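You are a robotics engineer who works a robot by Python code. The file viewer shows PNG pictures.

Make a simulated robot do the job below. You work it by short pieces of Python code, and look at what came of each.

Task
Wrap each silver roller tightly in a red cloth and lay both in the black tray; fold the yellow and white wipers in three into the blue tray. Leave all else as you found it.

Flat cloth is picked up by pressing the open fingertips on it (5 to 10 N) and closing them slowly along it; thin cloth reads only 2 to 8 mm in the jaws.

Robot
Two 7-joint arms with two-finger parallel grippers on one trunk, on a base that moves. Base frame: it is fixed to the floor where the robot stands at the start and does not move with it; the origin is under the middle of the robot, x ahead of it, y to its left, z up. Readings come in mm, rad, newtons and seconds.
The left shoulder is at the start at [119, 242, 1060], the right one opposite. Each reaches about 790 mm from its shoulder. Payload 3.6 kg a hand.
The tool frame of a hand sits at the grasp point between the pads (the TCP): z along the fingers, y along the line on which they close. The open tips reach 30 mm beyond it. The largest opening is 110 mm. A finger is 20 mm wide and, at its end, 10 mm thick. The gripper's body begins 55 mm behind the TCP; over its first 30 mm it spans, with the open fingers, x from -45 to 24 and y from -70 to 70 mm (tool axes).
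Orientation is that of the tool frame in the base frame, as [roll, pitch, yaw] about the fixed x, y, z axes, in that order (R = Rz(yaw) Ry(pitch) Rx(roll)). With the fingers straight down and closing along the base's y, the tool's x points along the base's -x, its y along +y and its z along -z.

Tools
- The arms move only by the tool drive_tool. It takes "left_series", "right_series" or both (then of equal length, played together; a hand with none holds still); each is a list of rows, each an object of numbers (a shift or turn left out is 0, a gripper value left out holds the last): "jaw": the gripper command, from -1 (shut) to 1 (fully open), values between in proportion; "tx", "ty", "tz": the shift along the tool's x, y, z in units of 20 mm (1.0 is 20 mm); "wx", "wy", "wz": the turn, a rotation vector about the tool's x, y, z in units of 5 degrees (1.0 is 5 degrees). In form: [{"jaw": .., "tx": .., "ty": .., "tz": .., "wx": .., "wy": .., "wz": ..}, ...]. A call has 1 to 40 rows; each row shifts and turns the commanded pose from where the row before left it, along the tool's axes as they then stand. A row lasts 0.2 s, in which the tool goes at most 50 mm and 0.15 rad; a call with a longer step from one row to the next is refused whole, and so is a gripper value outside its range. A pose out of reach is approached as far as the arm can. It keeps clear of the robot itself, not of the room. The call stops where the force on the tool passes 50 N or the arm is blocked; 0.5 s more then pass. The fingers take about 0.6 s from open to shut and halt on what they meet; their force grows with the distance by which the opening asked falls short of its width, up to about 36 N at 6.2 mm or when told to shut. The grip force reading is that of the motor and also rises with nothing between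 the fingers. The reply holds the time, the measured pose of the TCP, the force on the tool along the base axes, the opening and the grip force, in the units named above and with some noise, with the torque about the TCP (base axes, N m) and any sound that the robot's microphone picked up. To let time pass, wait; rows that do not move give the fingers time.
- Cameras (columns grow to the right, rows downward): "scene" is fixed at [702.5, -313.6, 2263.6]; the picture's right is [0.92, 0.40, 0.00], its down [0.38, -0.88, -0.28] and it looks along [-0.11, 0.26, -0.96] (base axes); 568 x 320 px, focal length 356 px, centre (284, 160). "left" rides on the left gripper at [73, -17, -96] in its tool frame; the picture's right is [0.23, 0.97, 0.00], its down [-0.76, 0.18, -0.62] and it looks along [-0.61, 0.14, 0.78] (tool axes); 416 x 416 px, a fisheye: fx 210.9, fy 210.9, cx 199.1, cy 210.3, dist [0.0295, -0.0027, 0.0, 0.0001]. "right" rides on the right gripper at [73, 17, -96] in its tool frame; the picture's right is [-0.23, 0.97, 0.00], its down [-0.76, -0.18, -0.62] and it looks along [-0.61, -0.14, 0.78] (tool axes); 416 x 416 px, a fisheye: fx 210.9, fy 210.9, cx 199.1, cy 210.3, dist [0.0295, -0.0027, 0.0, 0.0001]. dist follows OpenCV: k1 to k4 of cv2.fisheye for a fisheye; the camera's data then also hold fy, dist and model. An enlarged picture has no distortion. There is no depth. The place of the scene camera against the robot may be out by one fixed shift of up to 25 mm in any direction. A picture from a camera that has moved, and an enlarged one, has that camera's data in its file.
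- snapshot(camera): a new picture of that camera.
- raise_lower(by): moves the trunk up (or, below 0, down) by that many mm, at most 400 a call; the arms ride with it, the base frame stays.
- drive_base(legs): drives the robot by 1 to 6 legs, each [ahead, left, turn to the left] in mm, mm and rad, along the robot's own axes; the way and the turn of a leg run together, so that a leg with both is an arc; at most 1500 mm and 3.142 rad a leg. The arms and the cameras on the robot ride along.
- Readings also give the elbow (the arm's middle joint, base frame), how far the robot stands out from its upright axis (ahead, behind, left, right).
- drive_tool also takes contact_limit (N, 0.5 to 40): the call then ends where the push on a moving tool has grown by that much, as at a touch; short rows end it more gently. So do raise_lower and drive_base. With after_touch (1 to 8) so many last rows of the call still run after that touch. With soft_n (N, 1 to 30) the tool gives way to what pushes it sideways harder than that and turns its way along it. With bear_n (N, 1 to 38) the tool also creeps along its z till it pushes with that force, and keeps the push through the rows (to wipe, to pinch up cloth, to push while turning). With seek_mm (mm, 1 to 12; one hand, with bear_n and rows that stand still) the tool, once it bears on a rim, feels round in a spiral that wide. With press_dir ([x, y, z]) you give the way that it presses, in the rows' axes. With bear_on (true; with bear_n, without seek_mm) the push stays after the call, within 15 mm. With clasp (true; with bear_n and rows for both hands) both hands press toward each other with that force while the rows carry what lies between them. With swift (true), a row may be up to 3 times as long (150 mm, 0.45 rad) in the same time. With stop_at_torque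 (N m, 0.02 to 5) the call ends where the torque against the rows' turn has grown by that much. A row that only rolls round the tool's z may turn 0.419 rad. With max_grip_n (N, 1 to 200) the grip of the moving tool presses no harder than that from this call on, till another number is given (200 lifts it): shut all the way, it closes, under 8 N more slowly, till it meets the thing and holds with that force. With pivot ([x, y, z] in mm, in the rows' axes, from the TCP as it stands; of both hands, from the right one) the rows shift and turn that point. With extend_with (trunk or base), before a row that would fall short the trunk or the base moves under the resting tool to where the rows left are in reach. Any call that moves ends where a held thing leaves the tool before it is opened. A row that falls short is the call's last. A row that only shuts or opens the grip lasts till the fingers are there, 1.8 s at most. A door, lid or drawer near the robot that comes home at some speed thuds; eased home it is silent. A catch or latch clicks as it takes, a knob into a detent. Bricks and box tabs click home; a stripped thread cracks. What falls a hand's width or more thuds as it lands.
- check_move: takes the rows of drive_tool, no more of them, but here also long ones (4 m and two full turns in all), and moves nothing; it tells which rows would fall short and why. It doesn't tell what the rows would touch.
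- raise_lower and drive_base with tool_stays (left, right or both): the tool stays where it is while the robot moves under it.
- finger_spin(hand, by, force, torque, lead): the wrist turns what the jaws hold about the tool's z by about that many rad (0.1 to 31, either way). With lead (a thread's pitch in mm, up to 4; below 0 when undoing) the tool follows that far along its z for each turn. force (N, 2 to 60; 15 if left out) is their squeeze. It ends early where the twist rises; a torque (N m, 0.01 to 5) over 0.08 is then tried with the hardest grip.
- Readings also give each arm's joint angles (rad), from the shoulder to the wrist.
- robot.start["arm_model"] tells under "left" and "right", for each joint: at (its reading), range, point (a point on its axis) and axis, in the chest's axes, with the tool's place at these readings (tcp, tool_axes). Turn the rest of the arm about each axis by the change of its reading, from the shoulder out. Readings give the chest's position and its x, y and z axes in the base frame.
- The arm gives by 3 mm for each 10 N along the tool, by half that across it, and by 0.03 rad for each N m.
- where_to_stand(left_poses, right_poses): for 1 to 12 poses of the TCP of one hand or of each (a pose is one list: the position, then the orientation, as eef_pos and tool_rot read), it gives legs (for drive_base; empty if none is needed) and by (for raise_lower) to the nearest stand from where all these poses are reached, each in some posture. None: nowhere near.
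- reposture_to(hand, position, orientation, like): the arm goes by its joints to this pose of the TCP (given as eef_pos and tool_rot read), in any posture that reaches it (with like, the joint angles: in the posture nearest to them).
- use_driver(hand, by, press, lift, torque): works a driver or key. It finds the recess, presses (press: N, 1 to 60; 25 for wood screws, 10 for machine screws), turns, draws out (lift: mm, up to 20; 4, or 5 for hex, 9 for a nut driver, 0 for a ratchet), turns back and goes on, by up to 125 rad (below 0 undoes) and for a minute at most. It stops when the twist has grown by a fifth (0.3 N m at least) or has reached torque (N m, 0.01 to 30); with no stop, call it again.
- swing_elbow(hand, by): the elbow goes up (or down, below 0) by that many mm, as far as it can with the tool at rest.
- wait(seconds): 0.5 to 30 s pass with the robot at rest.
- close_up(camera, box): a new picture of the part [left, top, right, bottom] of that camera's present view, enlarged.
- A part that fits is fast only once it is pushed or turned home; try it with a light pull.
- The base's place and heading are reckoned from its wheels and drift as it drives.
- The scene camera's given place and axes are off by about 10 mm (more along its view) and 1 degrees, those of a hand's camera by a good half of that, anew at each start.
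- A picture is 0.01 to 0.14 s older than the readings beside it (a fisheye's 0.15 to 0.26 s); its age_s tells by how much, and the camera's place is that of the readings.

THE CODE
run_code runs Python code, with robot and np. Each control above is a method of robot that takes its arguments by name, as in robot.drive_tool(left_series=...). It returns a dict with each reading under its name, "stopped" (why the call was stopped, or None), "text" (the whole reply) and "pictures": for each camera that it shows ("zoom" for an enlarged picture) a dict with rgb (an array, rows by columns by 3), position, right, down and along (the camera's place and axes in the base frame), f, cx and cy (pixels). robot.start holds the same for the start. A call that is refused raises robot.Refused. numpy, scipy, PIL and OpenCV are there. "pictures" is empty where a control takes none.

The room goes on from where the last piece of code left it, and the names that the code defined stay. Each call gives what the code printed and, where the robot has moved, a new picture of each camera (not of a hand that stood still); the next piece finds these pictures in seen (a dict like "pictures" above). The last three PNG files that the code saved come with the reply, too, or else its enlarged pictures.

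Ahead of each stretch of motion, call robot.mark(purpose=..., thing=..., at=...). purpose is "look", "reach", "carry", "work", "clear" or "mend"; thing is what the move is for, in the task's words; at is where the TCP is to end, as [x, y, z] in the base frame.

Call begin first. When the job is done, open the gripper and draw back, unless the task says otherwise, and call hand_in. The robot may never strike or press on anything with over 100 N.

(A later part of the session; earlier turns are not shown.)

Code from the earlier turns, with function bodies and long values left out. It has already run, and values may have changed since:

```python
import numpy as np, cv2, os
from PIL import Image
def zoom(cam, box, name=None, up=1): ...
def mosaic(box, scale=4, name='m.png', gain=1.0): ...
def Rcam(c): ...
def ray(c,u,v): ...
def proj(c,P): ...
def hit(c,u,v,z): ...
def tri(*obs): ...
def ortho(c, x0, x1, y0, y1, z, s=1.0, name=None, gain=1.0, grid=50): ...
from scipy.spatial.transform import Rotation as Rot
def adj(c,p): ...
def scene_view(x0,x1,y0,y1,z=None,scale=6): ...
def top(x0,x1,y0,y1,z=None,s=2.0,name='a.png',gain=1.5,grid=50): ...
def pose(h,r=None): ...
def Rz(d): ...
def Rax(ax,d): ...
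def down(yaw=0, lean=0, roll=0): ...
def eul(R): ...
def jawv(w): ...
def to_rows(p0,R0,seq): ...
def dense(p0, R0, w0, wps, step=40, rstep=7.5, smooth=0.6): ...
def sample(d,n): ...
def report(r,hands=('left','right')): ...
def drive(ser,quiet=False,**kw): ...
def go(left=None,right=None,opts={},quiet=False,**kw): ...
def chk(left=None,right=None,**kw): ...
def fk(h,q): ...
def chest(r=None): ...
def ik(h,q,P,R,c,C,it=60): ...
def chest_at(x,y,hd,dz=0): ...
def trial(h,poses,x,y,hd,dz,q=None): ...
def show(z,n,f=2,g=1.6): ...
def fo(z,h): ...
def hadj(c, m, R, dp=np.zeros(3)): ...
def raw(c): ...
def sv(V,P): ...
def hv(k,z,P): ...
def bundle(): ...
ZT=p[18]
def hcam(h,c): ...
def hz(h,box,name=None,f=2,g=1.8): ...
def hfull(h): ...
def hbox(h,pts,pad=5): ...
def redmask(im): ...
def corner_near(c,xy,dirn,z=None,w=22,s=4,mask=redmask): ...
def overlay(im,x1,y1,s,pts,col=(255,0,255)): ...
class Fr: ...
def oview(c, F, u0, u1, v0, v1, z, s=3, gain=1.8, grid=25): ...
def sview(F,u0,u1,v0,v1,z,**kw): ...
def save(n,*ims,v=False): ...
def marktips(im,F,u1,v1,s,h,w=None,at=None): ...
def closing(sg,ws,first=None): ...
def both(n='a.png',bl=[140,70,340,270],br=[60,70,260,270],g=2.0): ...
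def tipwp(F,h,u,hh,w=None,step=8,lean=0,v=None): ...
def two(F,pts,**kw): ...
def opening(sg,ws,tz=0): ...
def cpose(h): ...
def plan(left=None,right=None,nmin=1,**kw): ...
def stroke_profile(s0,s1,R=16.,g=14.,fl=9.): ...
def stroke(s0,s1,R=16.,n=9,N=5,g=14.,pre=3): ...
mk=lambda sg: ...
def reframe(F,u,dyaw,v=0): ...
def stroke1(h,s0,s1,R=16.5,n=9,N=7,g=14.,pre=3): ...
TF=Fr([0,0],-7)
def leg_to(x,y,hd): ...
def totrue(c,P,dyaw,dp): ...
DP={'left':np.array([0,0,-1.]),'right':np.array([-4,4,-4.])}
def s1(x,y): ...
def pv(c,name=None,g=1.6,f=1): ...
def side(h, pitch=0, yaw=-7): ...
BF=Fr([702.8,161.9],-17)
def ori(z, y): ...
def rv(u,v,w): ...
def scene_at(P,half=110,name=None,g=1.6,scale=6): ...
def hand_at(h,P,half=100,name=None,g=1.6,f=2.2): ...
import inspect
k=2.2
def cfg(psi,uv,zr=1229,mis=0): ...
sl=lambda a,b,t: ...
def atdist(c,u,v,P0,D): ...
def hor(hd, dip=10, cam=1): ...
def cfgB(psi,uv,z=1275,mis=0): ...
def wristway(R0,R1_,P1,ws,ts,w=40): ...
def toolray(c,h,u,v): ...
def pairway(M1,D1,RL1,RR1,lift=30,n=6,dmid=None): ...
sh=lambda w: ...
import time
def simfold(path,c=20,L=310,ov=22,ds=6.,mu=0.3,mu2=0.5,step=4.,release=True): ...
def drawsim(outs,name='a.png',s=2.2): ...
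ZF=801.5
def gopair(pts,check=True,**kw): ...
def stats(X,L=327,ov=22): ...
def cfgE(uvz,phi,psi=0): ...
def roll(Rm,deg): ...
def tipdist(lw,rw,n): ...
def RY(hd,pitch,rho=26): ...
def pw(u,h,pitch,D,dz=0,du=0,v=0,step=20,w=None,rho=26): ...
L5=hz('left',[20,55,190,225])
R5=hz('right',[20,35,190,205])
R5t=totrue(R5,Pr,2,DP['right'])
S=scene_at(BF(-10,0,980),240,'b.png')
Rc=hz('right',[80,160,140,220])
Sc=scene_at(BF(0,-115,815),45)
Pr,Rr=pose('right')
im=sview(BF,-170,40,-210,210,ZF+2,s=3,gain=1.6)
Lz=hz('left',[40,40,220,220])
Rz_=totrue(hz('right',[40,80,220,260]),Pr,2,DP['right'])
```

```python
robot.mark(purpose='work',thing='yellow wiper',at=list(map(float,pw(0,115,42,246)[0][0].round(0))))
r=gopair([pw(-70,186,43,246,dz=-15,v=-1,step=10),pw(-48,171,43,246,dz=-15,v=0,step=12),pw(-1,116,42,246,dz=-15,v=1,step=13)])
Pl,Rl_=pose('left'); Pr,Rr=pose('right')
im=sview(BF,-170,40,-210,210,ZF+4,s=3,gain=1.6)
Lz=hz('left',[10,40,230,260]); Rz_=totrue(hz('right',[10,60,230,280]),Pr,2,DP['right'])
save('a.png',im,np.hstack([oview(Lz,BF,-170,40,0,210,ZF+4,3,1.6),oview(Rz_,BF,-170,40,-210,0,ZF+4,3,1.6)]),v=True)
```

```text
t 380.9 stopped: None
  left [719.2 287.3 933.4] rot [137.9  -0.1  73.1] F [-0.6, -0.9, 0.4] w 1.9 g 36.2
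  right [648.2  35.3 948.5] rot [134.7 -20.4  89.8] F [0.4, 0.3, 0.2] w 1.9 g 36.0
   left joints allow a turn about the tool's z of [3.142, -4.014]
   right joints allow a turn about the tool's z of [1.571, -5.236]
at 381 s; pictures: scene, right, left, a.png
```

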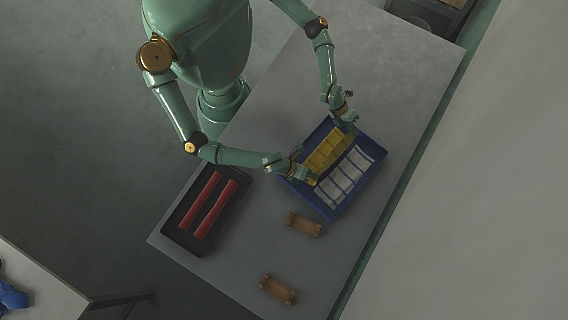

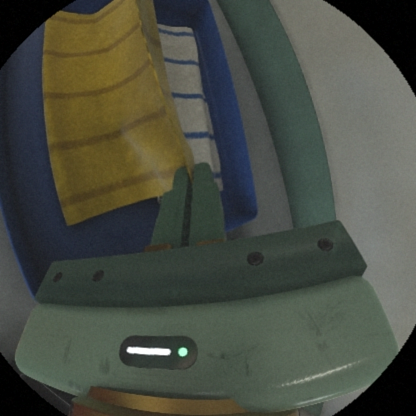

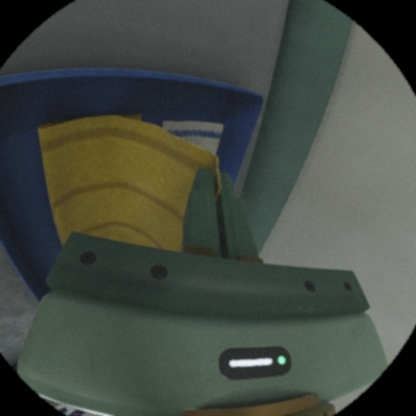

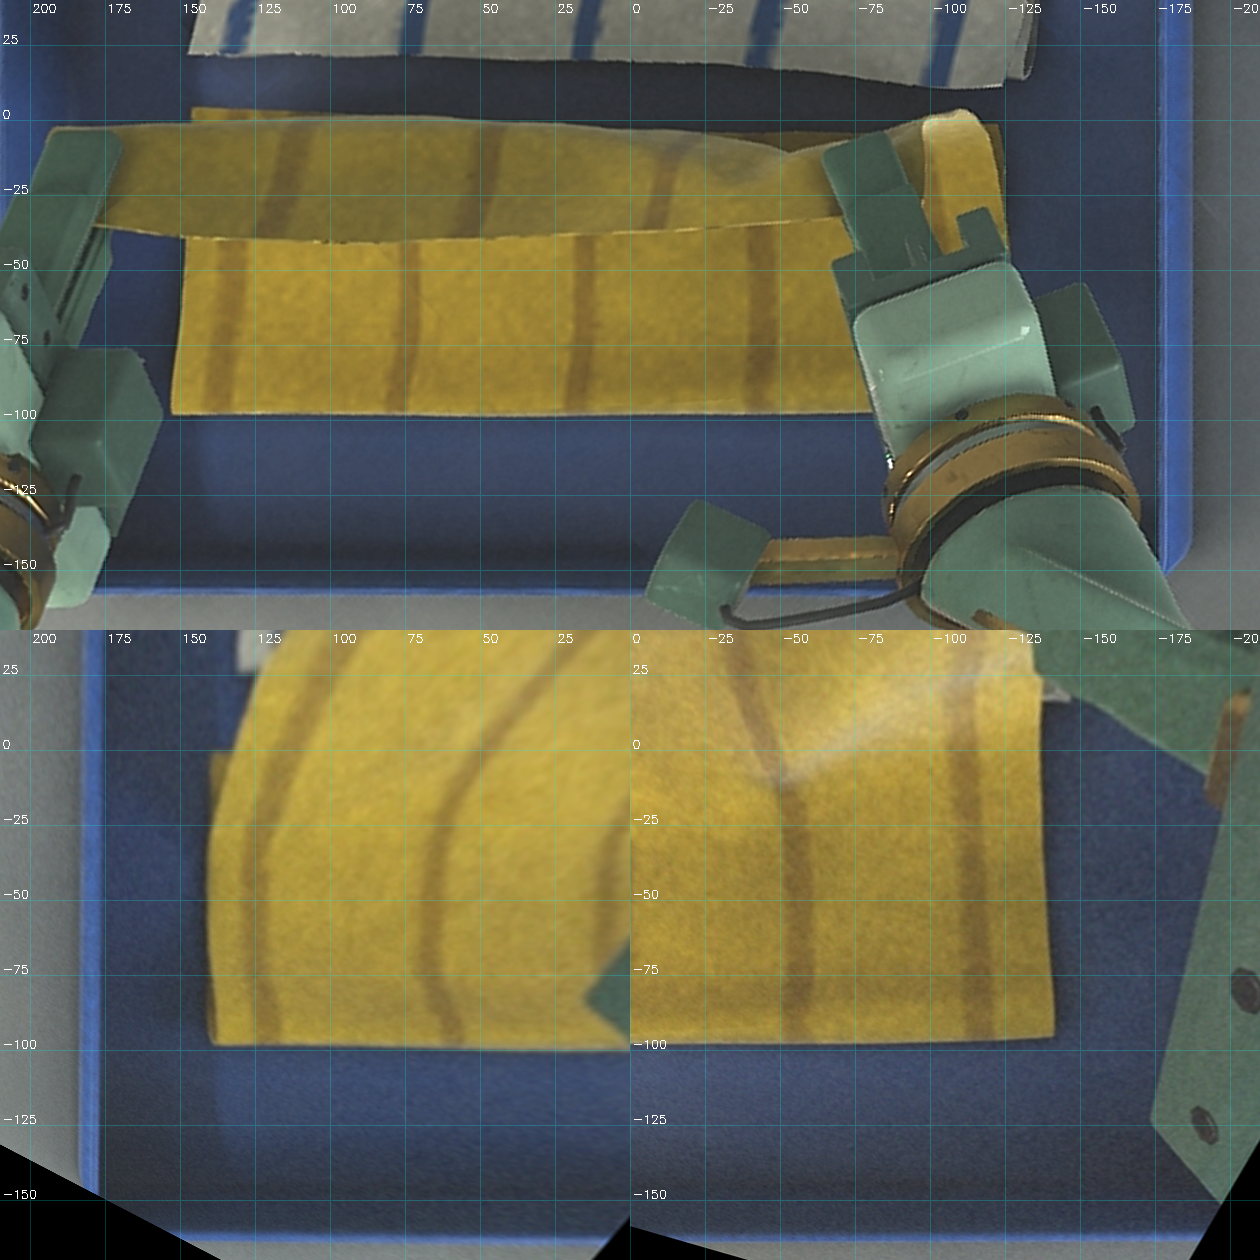

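```python
robot.mark(purpose='work',thing='yellow wiper',at=list(map(float,pw(-74,25,38,246)[0][0].round(0))))
r=gopair([pw(0,97,42,246,dz=-14,v=1,step=9),pw(-18,74,41,246,dz=-13,du=1,v=1,step=10),pw(-73,27,39,246,dz=-10,du=4,v=1,step=12)])
Lf=hfull('left'); Rf=hfull('right')
save('a.png',show(Lf,None,2.2,1.6),show(Rf,None,2.2,1.6))
save('b.png',sview(BF,-170,40,-210,210,ZF+8,s=3,gain=1.6))
```

```text
t 384.0 stopped: None
  left [653.  306.5 848.3] rot [141.5   0.   73.3] F [-0.5, -0.7, 0.3] w 1.9 g 35.8
  right [579.6  55.4 858.3] rot [137.5 -21.1  88.3] F [0.2, 0.3, 0.1] w 1.9 g 35.9
   left joints allow a turn about the tool's z of [3.665, -3.142]
   right joints allow a turn about the tool's z of [1.396, -6.283]
at 384 s; pictures: scene, right, left, a.png, b.png
```

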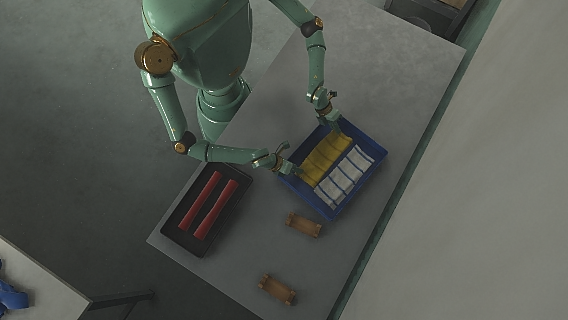

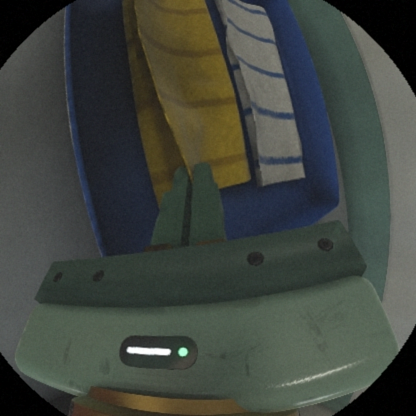

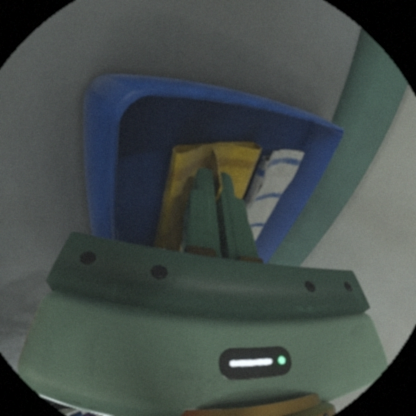

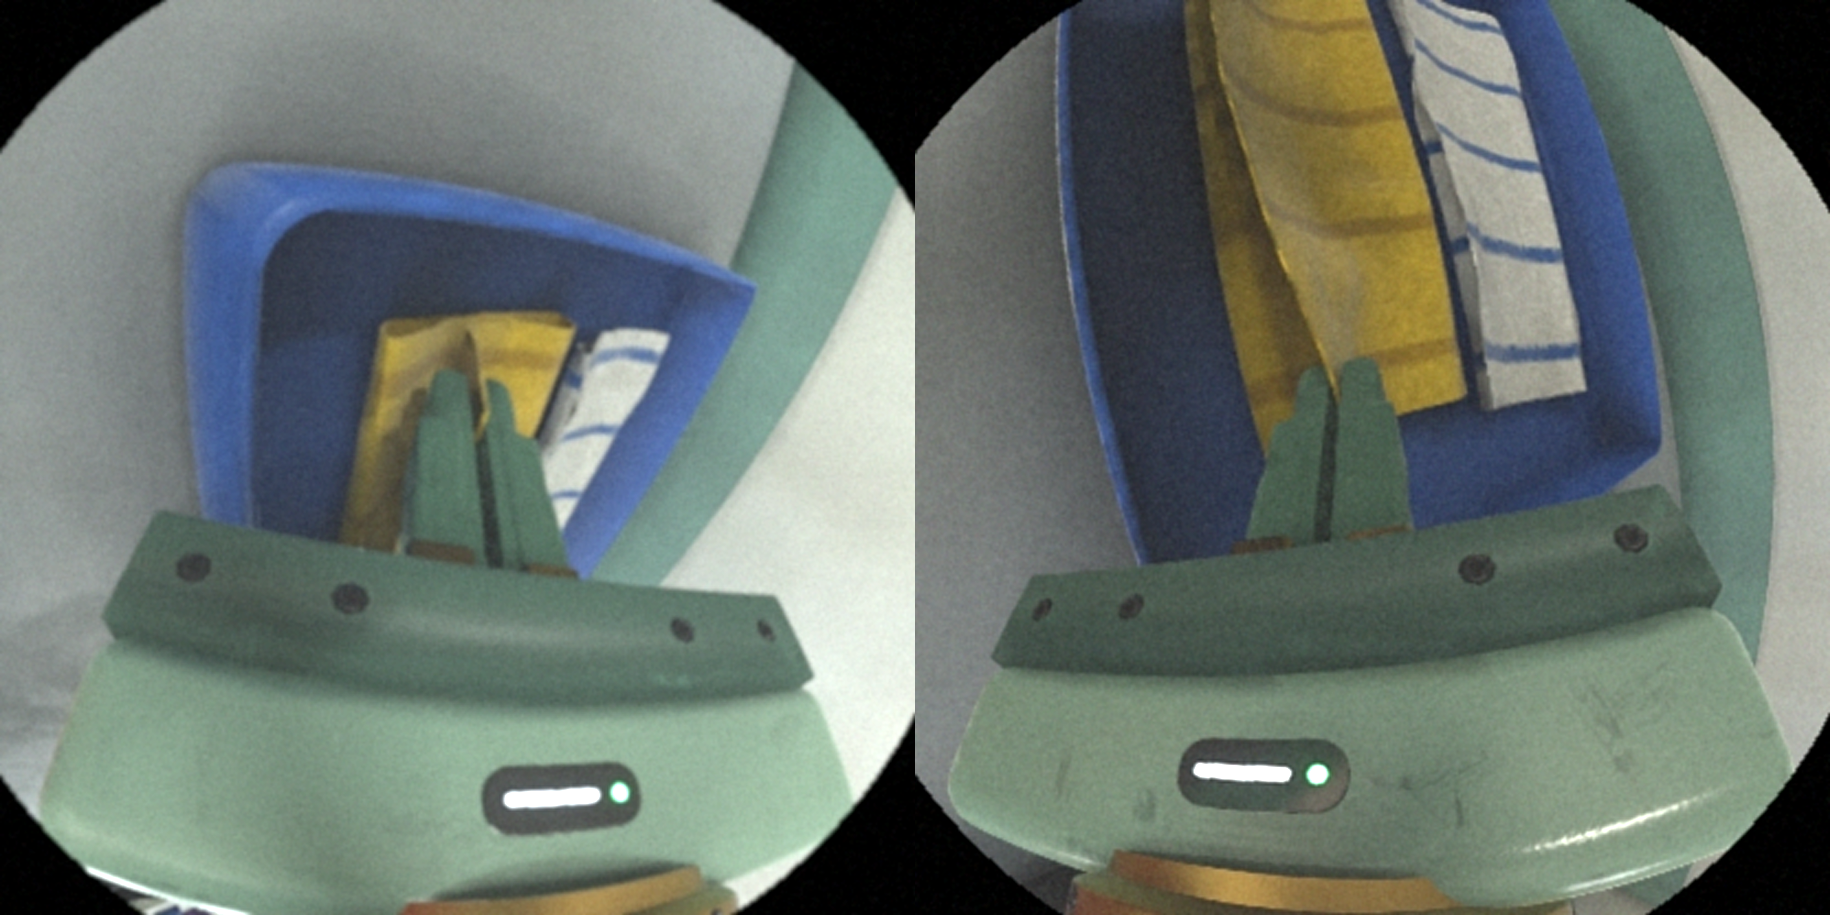

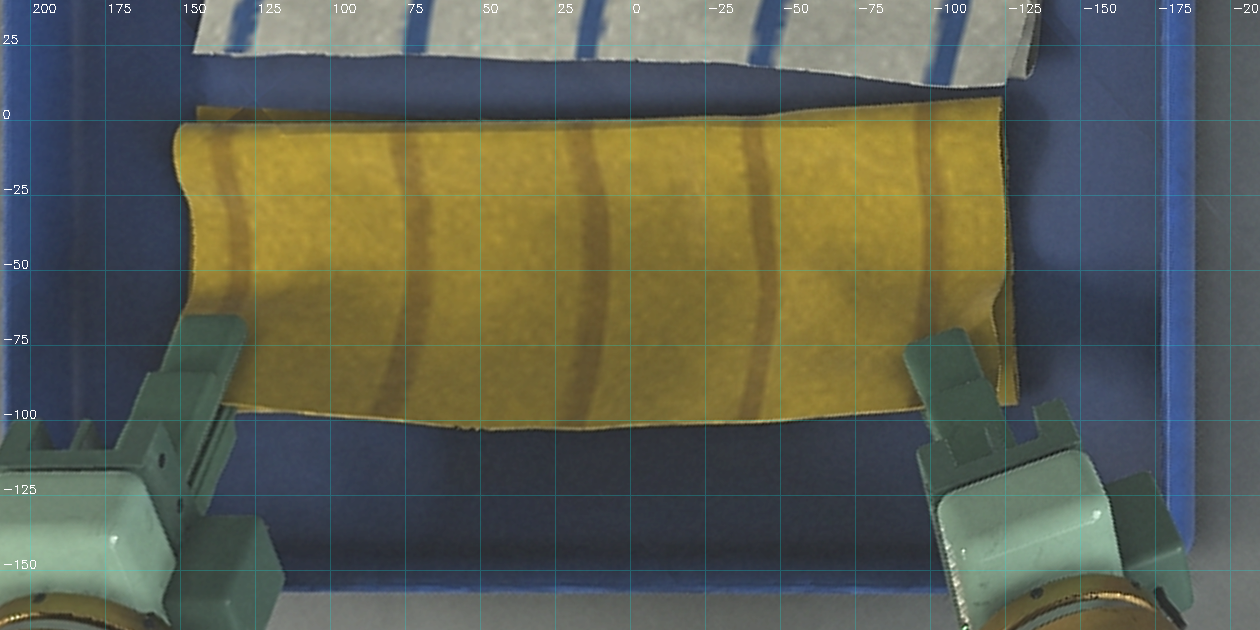

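```python
robot.mark(purpose='clear',thing='yellow wiper',at=list(map(float,pw(-150,190,35,330)[0][0].round(0))))
gopair([pw(-69,22,39,246,dz=-9,du=4,v=1,step=6)],quiet=True)
drive({'left_series':[dict(jaw=jawv(18),ty=5/20),dict()],'right_series':[dict(jaw=jawv(18),ty=5/20),dict()]},quiet=True)
r=gopair([pw(-84,52,38,256,dz=-9,du=4,v=1,step=11),pw(-105,100,36,280,dz=-5,v=1,step=25),pw(-170,190,35,380,v=1,step=38,w=50)],smooth=0.5)
save('a.png',sview(BF,-170,170,-210,210,ZF+8,s=3,gain=1.6))
Lz=hand_at('left',BF(0,110,806),150); Rz_=hand_at('right',BF(0,-110,806),150)
save('b.png',show(Lz,None,2.2,1.8),show(Rz_,None,2.2,1.8))
```

```text
t 388.1 stopped: None
  left [ 579.7  399.8 1017.2] rot [144.8   0.   72.9] F [-0.3, -0.8, 0.3] w 49.8 g 0.0
  right [ 469.5   18.9 1016.4] rot [141.9 -22.1  87.2] F [0.2, -0.1, 0.2] w 50.4 g 0.1
   left joints allow a turn about the tool's z of [3.316, -3.665]
   right joints allow a turn about the tool's z of [0.349, -5.585]
at 388 s; pictures: scene, right, left, a.png, b.png
```

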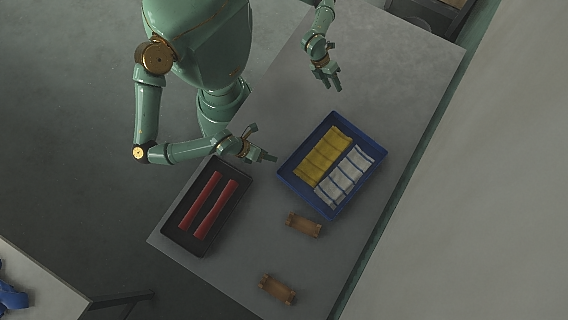

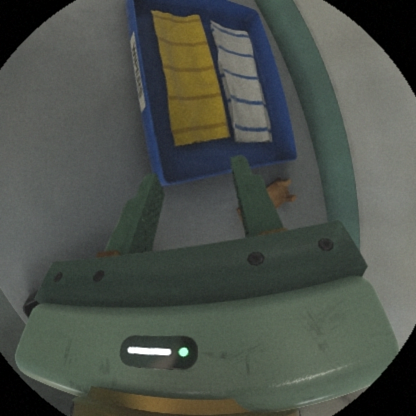

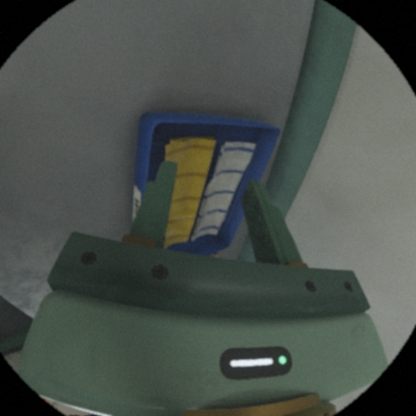

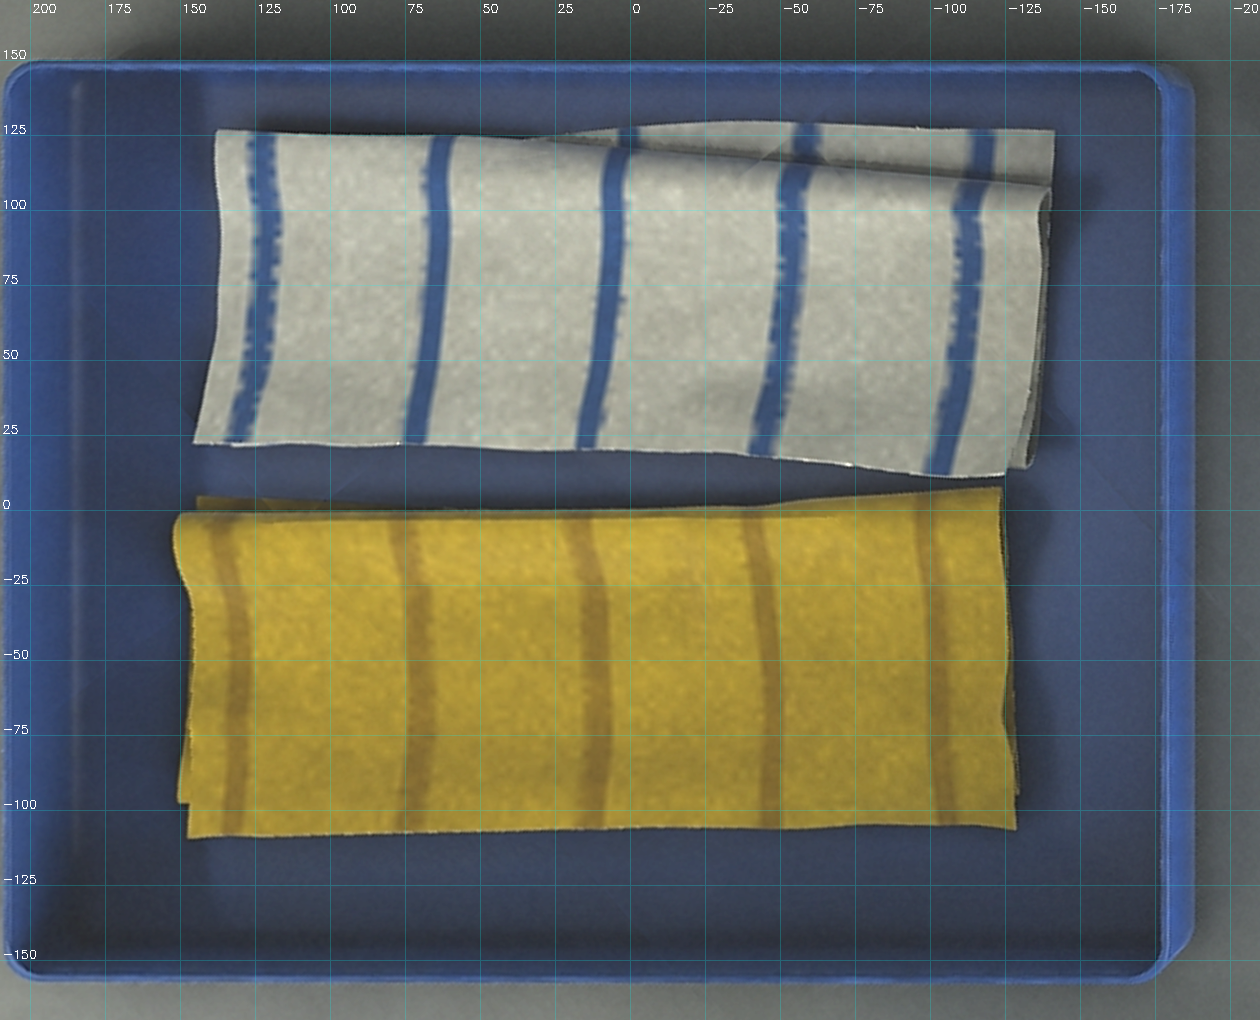

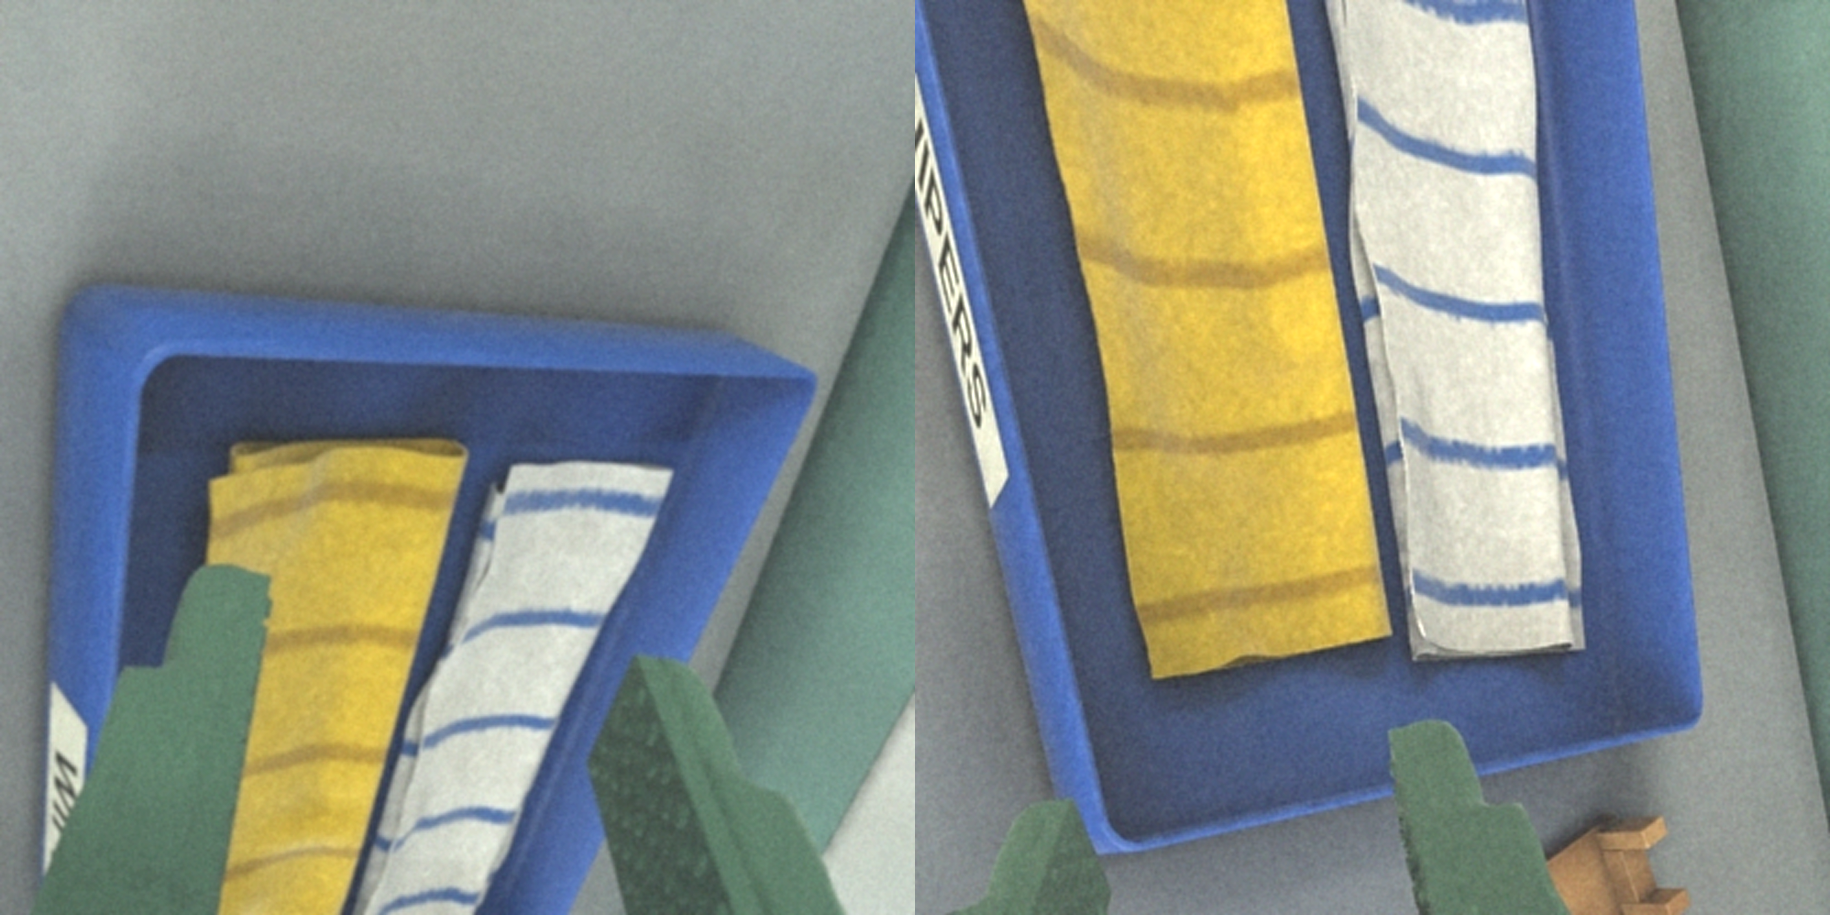

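```python
im=sview(TF,215,450,-370,50,ZT+20,s=3.5,gain=2.0); save('a.png',im)
c=scene_at(TF(335,-160,820),190,'b.png',g=2.2)
s0=robot.start['pictures']['scene']['rgb']; s1=robot.snapshot(camera='scene')['pictures']['scene']['rgb']
save('c.png',show({'rgb':s0},None,2.5,1.5),show({'rgb':s1},None,2.5,1.5),v=True)
```

```text
at 388 s; pictures: a.png, b.png, c.png
```

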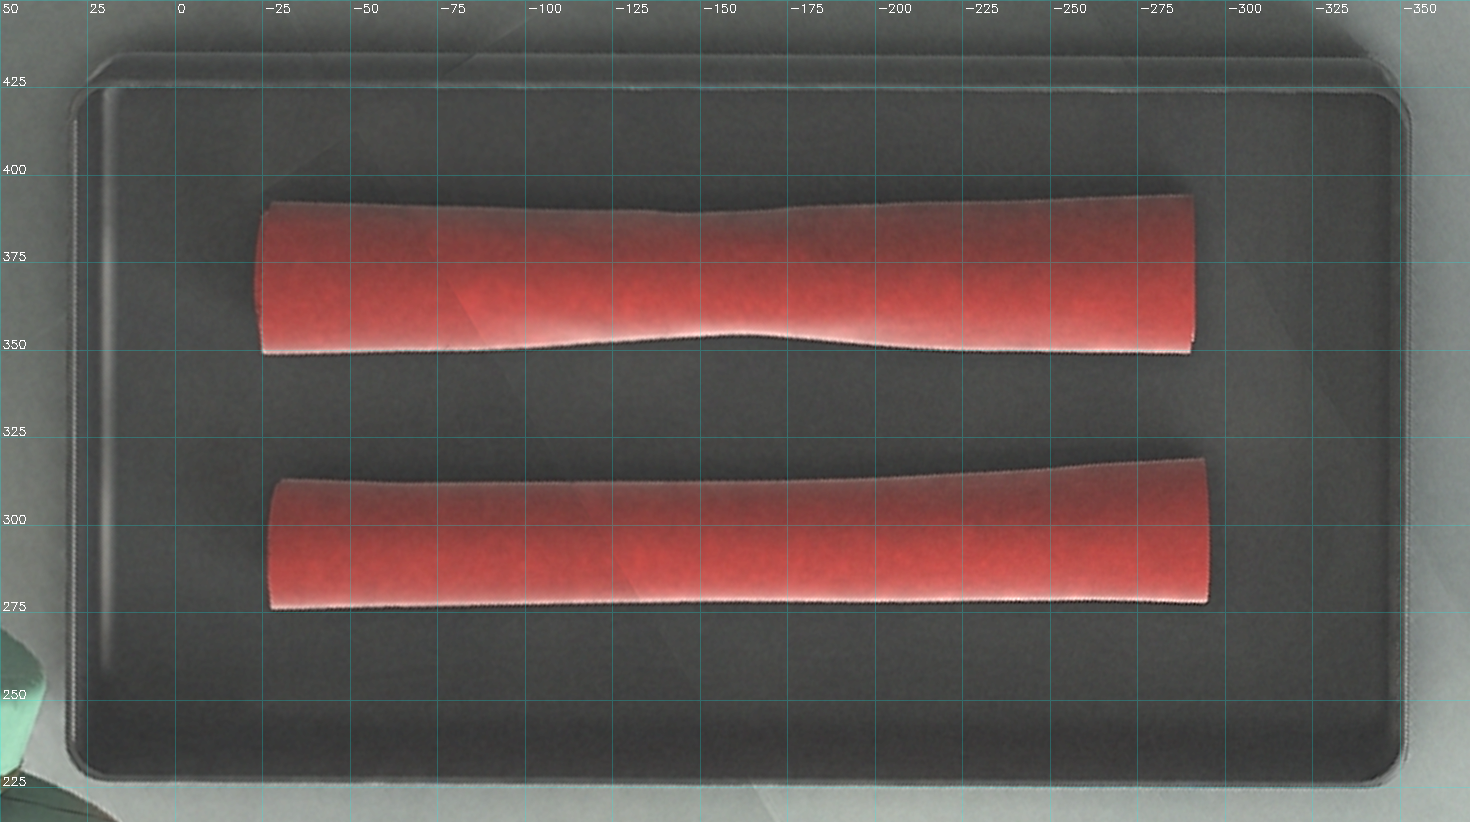

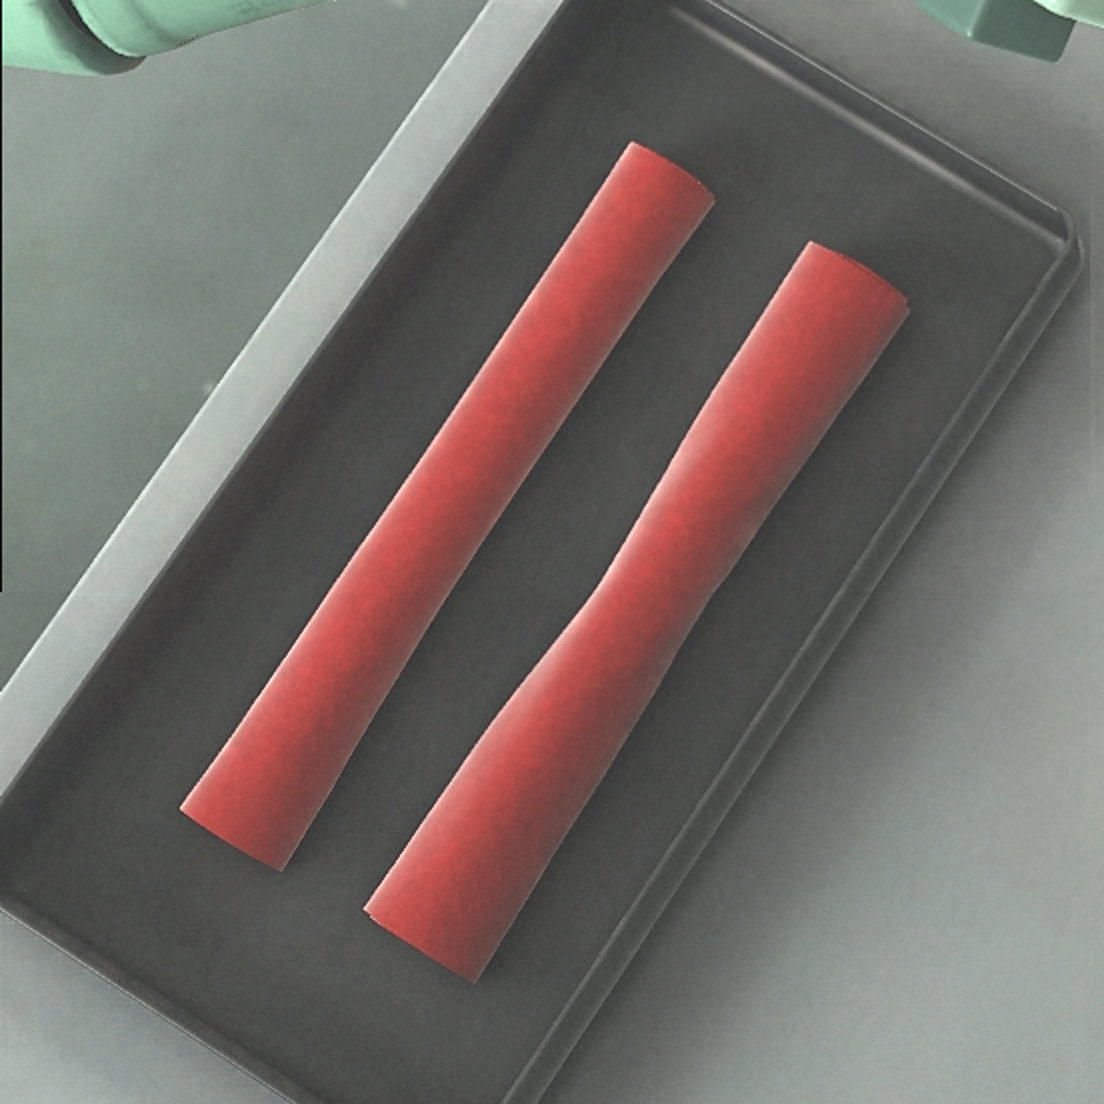

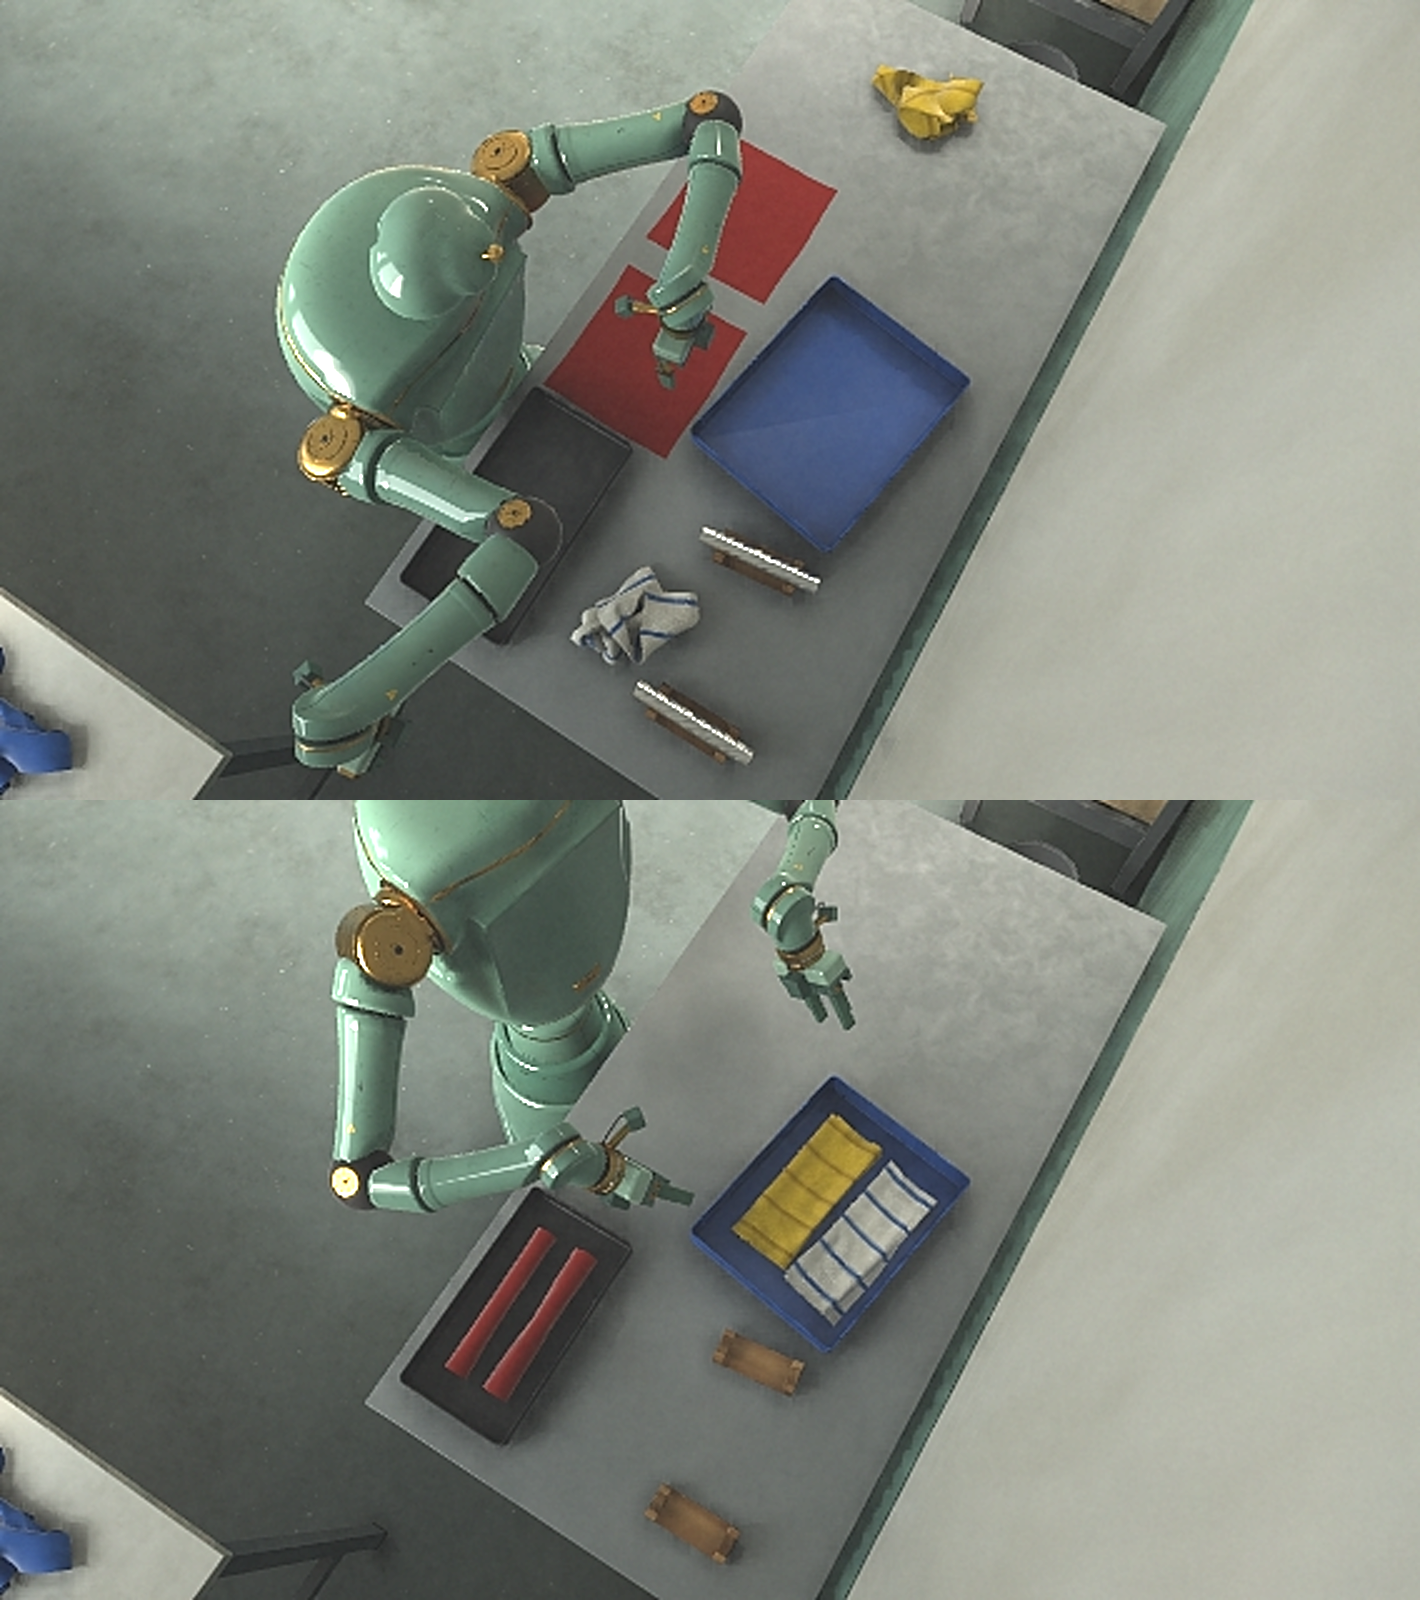

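```python
P=TF(371,-25,822)
for h in ('left','right'):
    c=hfull(h); print(h,TF.inv(c['position']).round(0),proj(c,P).round(0))
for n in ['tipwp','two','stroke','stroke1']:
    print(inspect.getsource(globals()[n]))
print({n:globals().get(n) for n in ('OFF','VV','Z0')})
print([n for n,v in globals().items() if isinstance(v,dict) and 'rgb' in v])
```

```text
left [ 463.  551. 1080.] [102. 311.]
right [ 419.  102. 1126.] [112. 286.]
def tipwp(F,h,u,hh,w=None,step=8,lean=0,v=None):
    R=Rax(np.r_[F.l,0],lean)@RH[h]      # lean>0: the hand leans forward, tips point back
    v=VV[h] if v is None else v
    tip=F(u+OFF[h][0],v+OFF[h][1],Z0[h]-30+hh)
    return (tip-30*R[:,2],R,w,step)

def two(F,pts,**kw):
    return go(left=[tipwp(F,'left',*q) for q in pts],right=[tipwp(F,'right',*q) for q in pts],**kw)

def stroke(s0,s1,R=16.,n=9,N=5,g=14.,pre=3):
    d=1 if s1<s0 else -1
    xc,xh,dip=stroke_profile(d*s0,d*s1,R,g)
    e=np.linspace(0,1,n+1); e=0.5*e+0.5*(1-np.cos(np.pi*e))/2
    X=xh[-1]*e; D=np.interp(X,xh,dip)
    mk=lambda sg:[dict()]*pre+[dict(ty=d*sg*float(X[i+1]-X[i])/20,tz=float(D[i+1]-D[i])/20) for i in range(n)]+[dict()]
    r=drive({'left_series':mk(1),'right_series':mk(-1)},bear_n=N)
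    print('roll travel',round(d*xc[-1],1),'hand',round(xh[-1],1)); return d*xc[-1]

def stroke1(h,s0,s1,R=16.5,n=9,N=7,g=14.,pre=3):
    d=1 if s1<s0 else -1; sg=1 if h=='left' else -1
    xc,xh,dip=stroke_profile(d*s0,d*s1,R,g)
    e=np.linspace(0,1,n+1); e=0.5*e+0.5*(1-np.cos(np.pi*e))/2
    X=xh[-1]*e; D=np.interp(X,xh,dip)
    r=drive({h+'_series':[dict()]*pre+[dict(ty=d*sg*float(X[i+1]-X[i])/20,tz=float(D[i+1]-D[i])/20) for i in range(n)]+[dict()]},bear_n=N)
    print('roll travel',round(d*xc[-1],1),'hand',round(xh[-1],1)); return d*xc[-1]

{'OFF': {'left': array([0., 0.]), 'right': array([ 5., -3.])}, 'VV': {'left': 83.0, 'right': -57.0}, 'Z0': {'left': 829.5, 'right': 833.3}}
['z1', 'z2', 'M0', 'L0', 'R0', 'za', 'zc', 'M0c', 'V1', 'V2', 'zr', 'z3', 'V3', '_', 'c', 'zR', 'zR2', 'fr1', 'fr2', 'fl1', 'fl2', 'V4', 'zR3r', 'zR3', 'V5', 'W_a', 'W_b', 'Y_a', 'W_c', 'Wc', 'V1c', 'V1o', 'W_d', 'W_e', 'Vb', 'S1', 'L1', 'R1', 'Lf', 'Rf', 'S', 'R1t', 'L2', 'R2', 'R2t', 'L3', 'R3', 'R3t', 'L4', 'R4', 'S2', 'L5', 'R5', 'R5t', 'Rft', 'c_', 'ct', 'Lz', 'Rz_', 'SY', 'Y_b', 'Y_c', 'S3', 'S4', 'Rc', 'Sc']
at 388 s; pictures: none, as the robot has not moved
```

```python
names=['zR','zR2','zR3','V4','V5','fr2','fl2','Vb']
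ims=[]
for n in names:
    c_=globals()[n]; im=cv2.resize(show(c_,None,1,1.8),(460,460)); cv2.putText(im,n,(5,20),0,0.7,(0,255,0),2); ims.append(im); print(n,TF.inv(c_['position']).round(0))
save('a.png',np.hstack(ims[:4]),np.hstack(ims[4:]),v=True)
```

```text
zR [ 624.  -15. 1050.]
zR2 [ 624.  -15. 1050.]
zR3 [634. -14. 952.]
V4 [ 733. -222. 2274.]
V5 [ 724. -226. 2251.]
fr2 [ 624.  -15. 1050.]
fl2 [ 369.  152. 1060.]
Vb [ 724. -226. 2251.]
at 388 s; pictures: a.png
```

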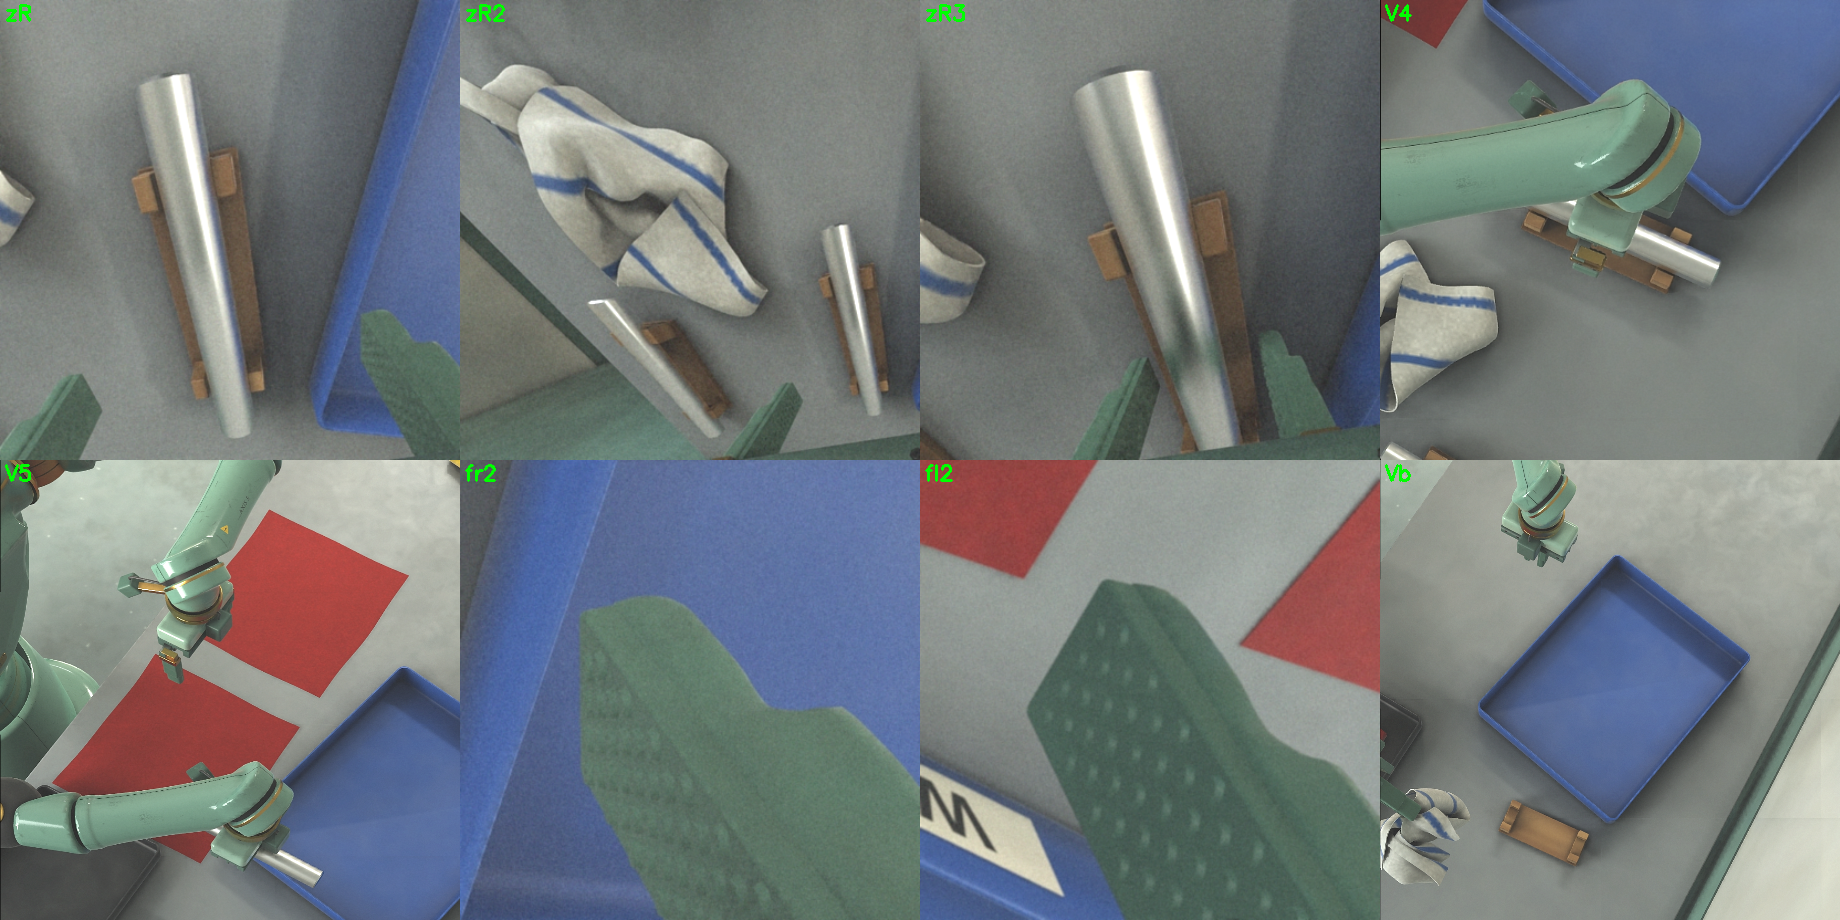

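```python
import glob,re
fs=[f for f in glob.glob('*_zoom.png')]
fs.sort(key=lambda f:int(re.match(r'\d+',f).group()))
print(len(fs),fs[:3],fs[-3:])
sel=[]
for f in fs:
    a=np.array(Image.open(f).convert('RGB')).astype(int)
    if a.shape[0]!=416: continue
    red=((a[...,0]>1.7*a[...,1])&(a[...,0]>1.7*a[...,2])&(a[...,0]>40)).mean()
    if red>0.01: sel.append(f)
print(len(sel),sel)
```

```text
0 [] []
0 []
at 388 s; pictures: none, as the robot has not moved
```

```python
Pr,Rr=pose('right')
tv=lambda u,v,w: np.r_[u*TF.a+v*TF.l,w]
for rl,pt in ((25,20),(15,25),(30,10)):
    z_=tv(np.sin(np.radians(pt)),-np.sin(np.radians(rl)),-np.cos(np.radians(rl))*np.cos(np.radians(pt))); z_/=np.linalg.norm(z_)
    Rv_=ori(z_,tv(1,0,0)); cam=TF(335,135,950); T=cam-Rv_@np.array([73,17,-96.])
    print(rl,pt,TF.inv(T).round(0),TF.inv(T+30*z_).round(0),Rv_[:,0].round(2),np.degrees(Rot.from_matrix(Rr.T@Rv_).magnitude()).round(0))
    chk(right=[(T,Rv_,None)])
```

```text
25 20 [351.  27. 896.] [362.  14. 871.] [ 0.11  0.89 -0.44] 52.0
7 rows: every row is in reach
15 25 [360.  38. 880.] [373.  31. 854.] [ 0.12  0.95 -0.28] 41.0
6 rows: every row is in reach
30 10 [335.  23. 903.] [340.   8. 877.] [ 0.11  0.86 -0.51] 59.0
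8 rows: every row is in reach
at 388 s; pictures: scene
```

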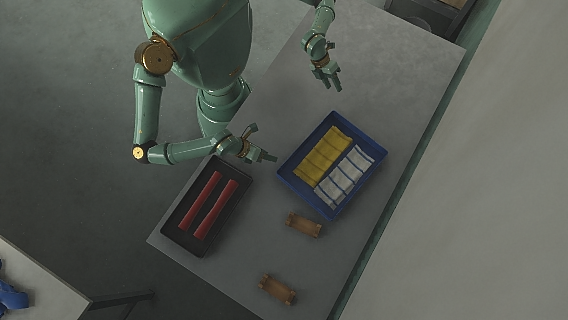

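```python
rl,pt=25,15
z_=tv(np.sin(np.radians(pt)),-np.sin(np.radians(rl)),-np.cos(np.radians(rl))*np.cos(np.radians(pt))); z_/=np.linalg.norm(z_)
Rv_=ori(z_,tv(1,0,0)); T=TF(345,140,958)-Rv_@np.array([73,17,-96.])
robot.mark(purpose='look',thing='silver roller in a red cloth',at=list(map(float,T.round(0))))
go(right=[(T,Rv_,70)],nmin=9)
Pr,Rr=pose('right')
Ea=hand_at('right',TF(371,-30,822),42); Eb=hand_at('right',TF(296,-32,820),42)
save('a.png',show(Ea,None,2.2,2.6),show(Eb,None,2.2,2.6))
```

```text
t 390.5 stopped: None
  right [354.4 -11.2 903. ] rot [165.2  25.5  82.7] F [-0.4, 0.0, -0.5] w 70.8 g 0.1
   right joints allow a turn about the tool's z of [0.873, -6.283]
at 391 s; pictures: scene, right, a.png
```

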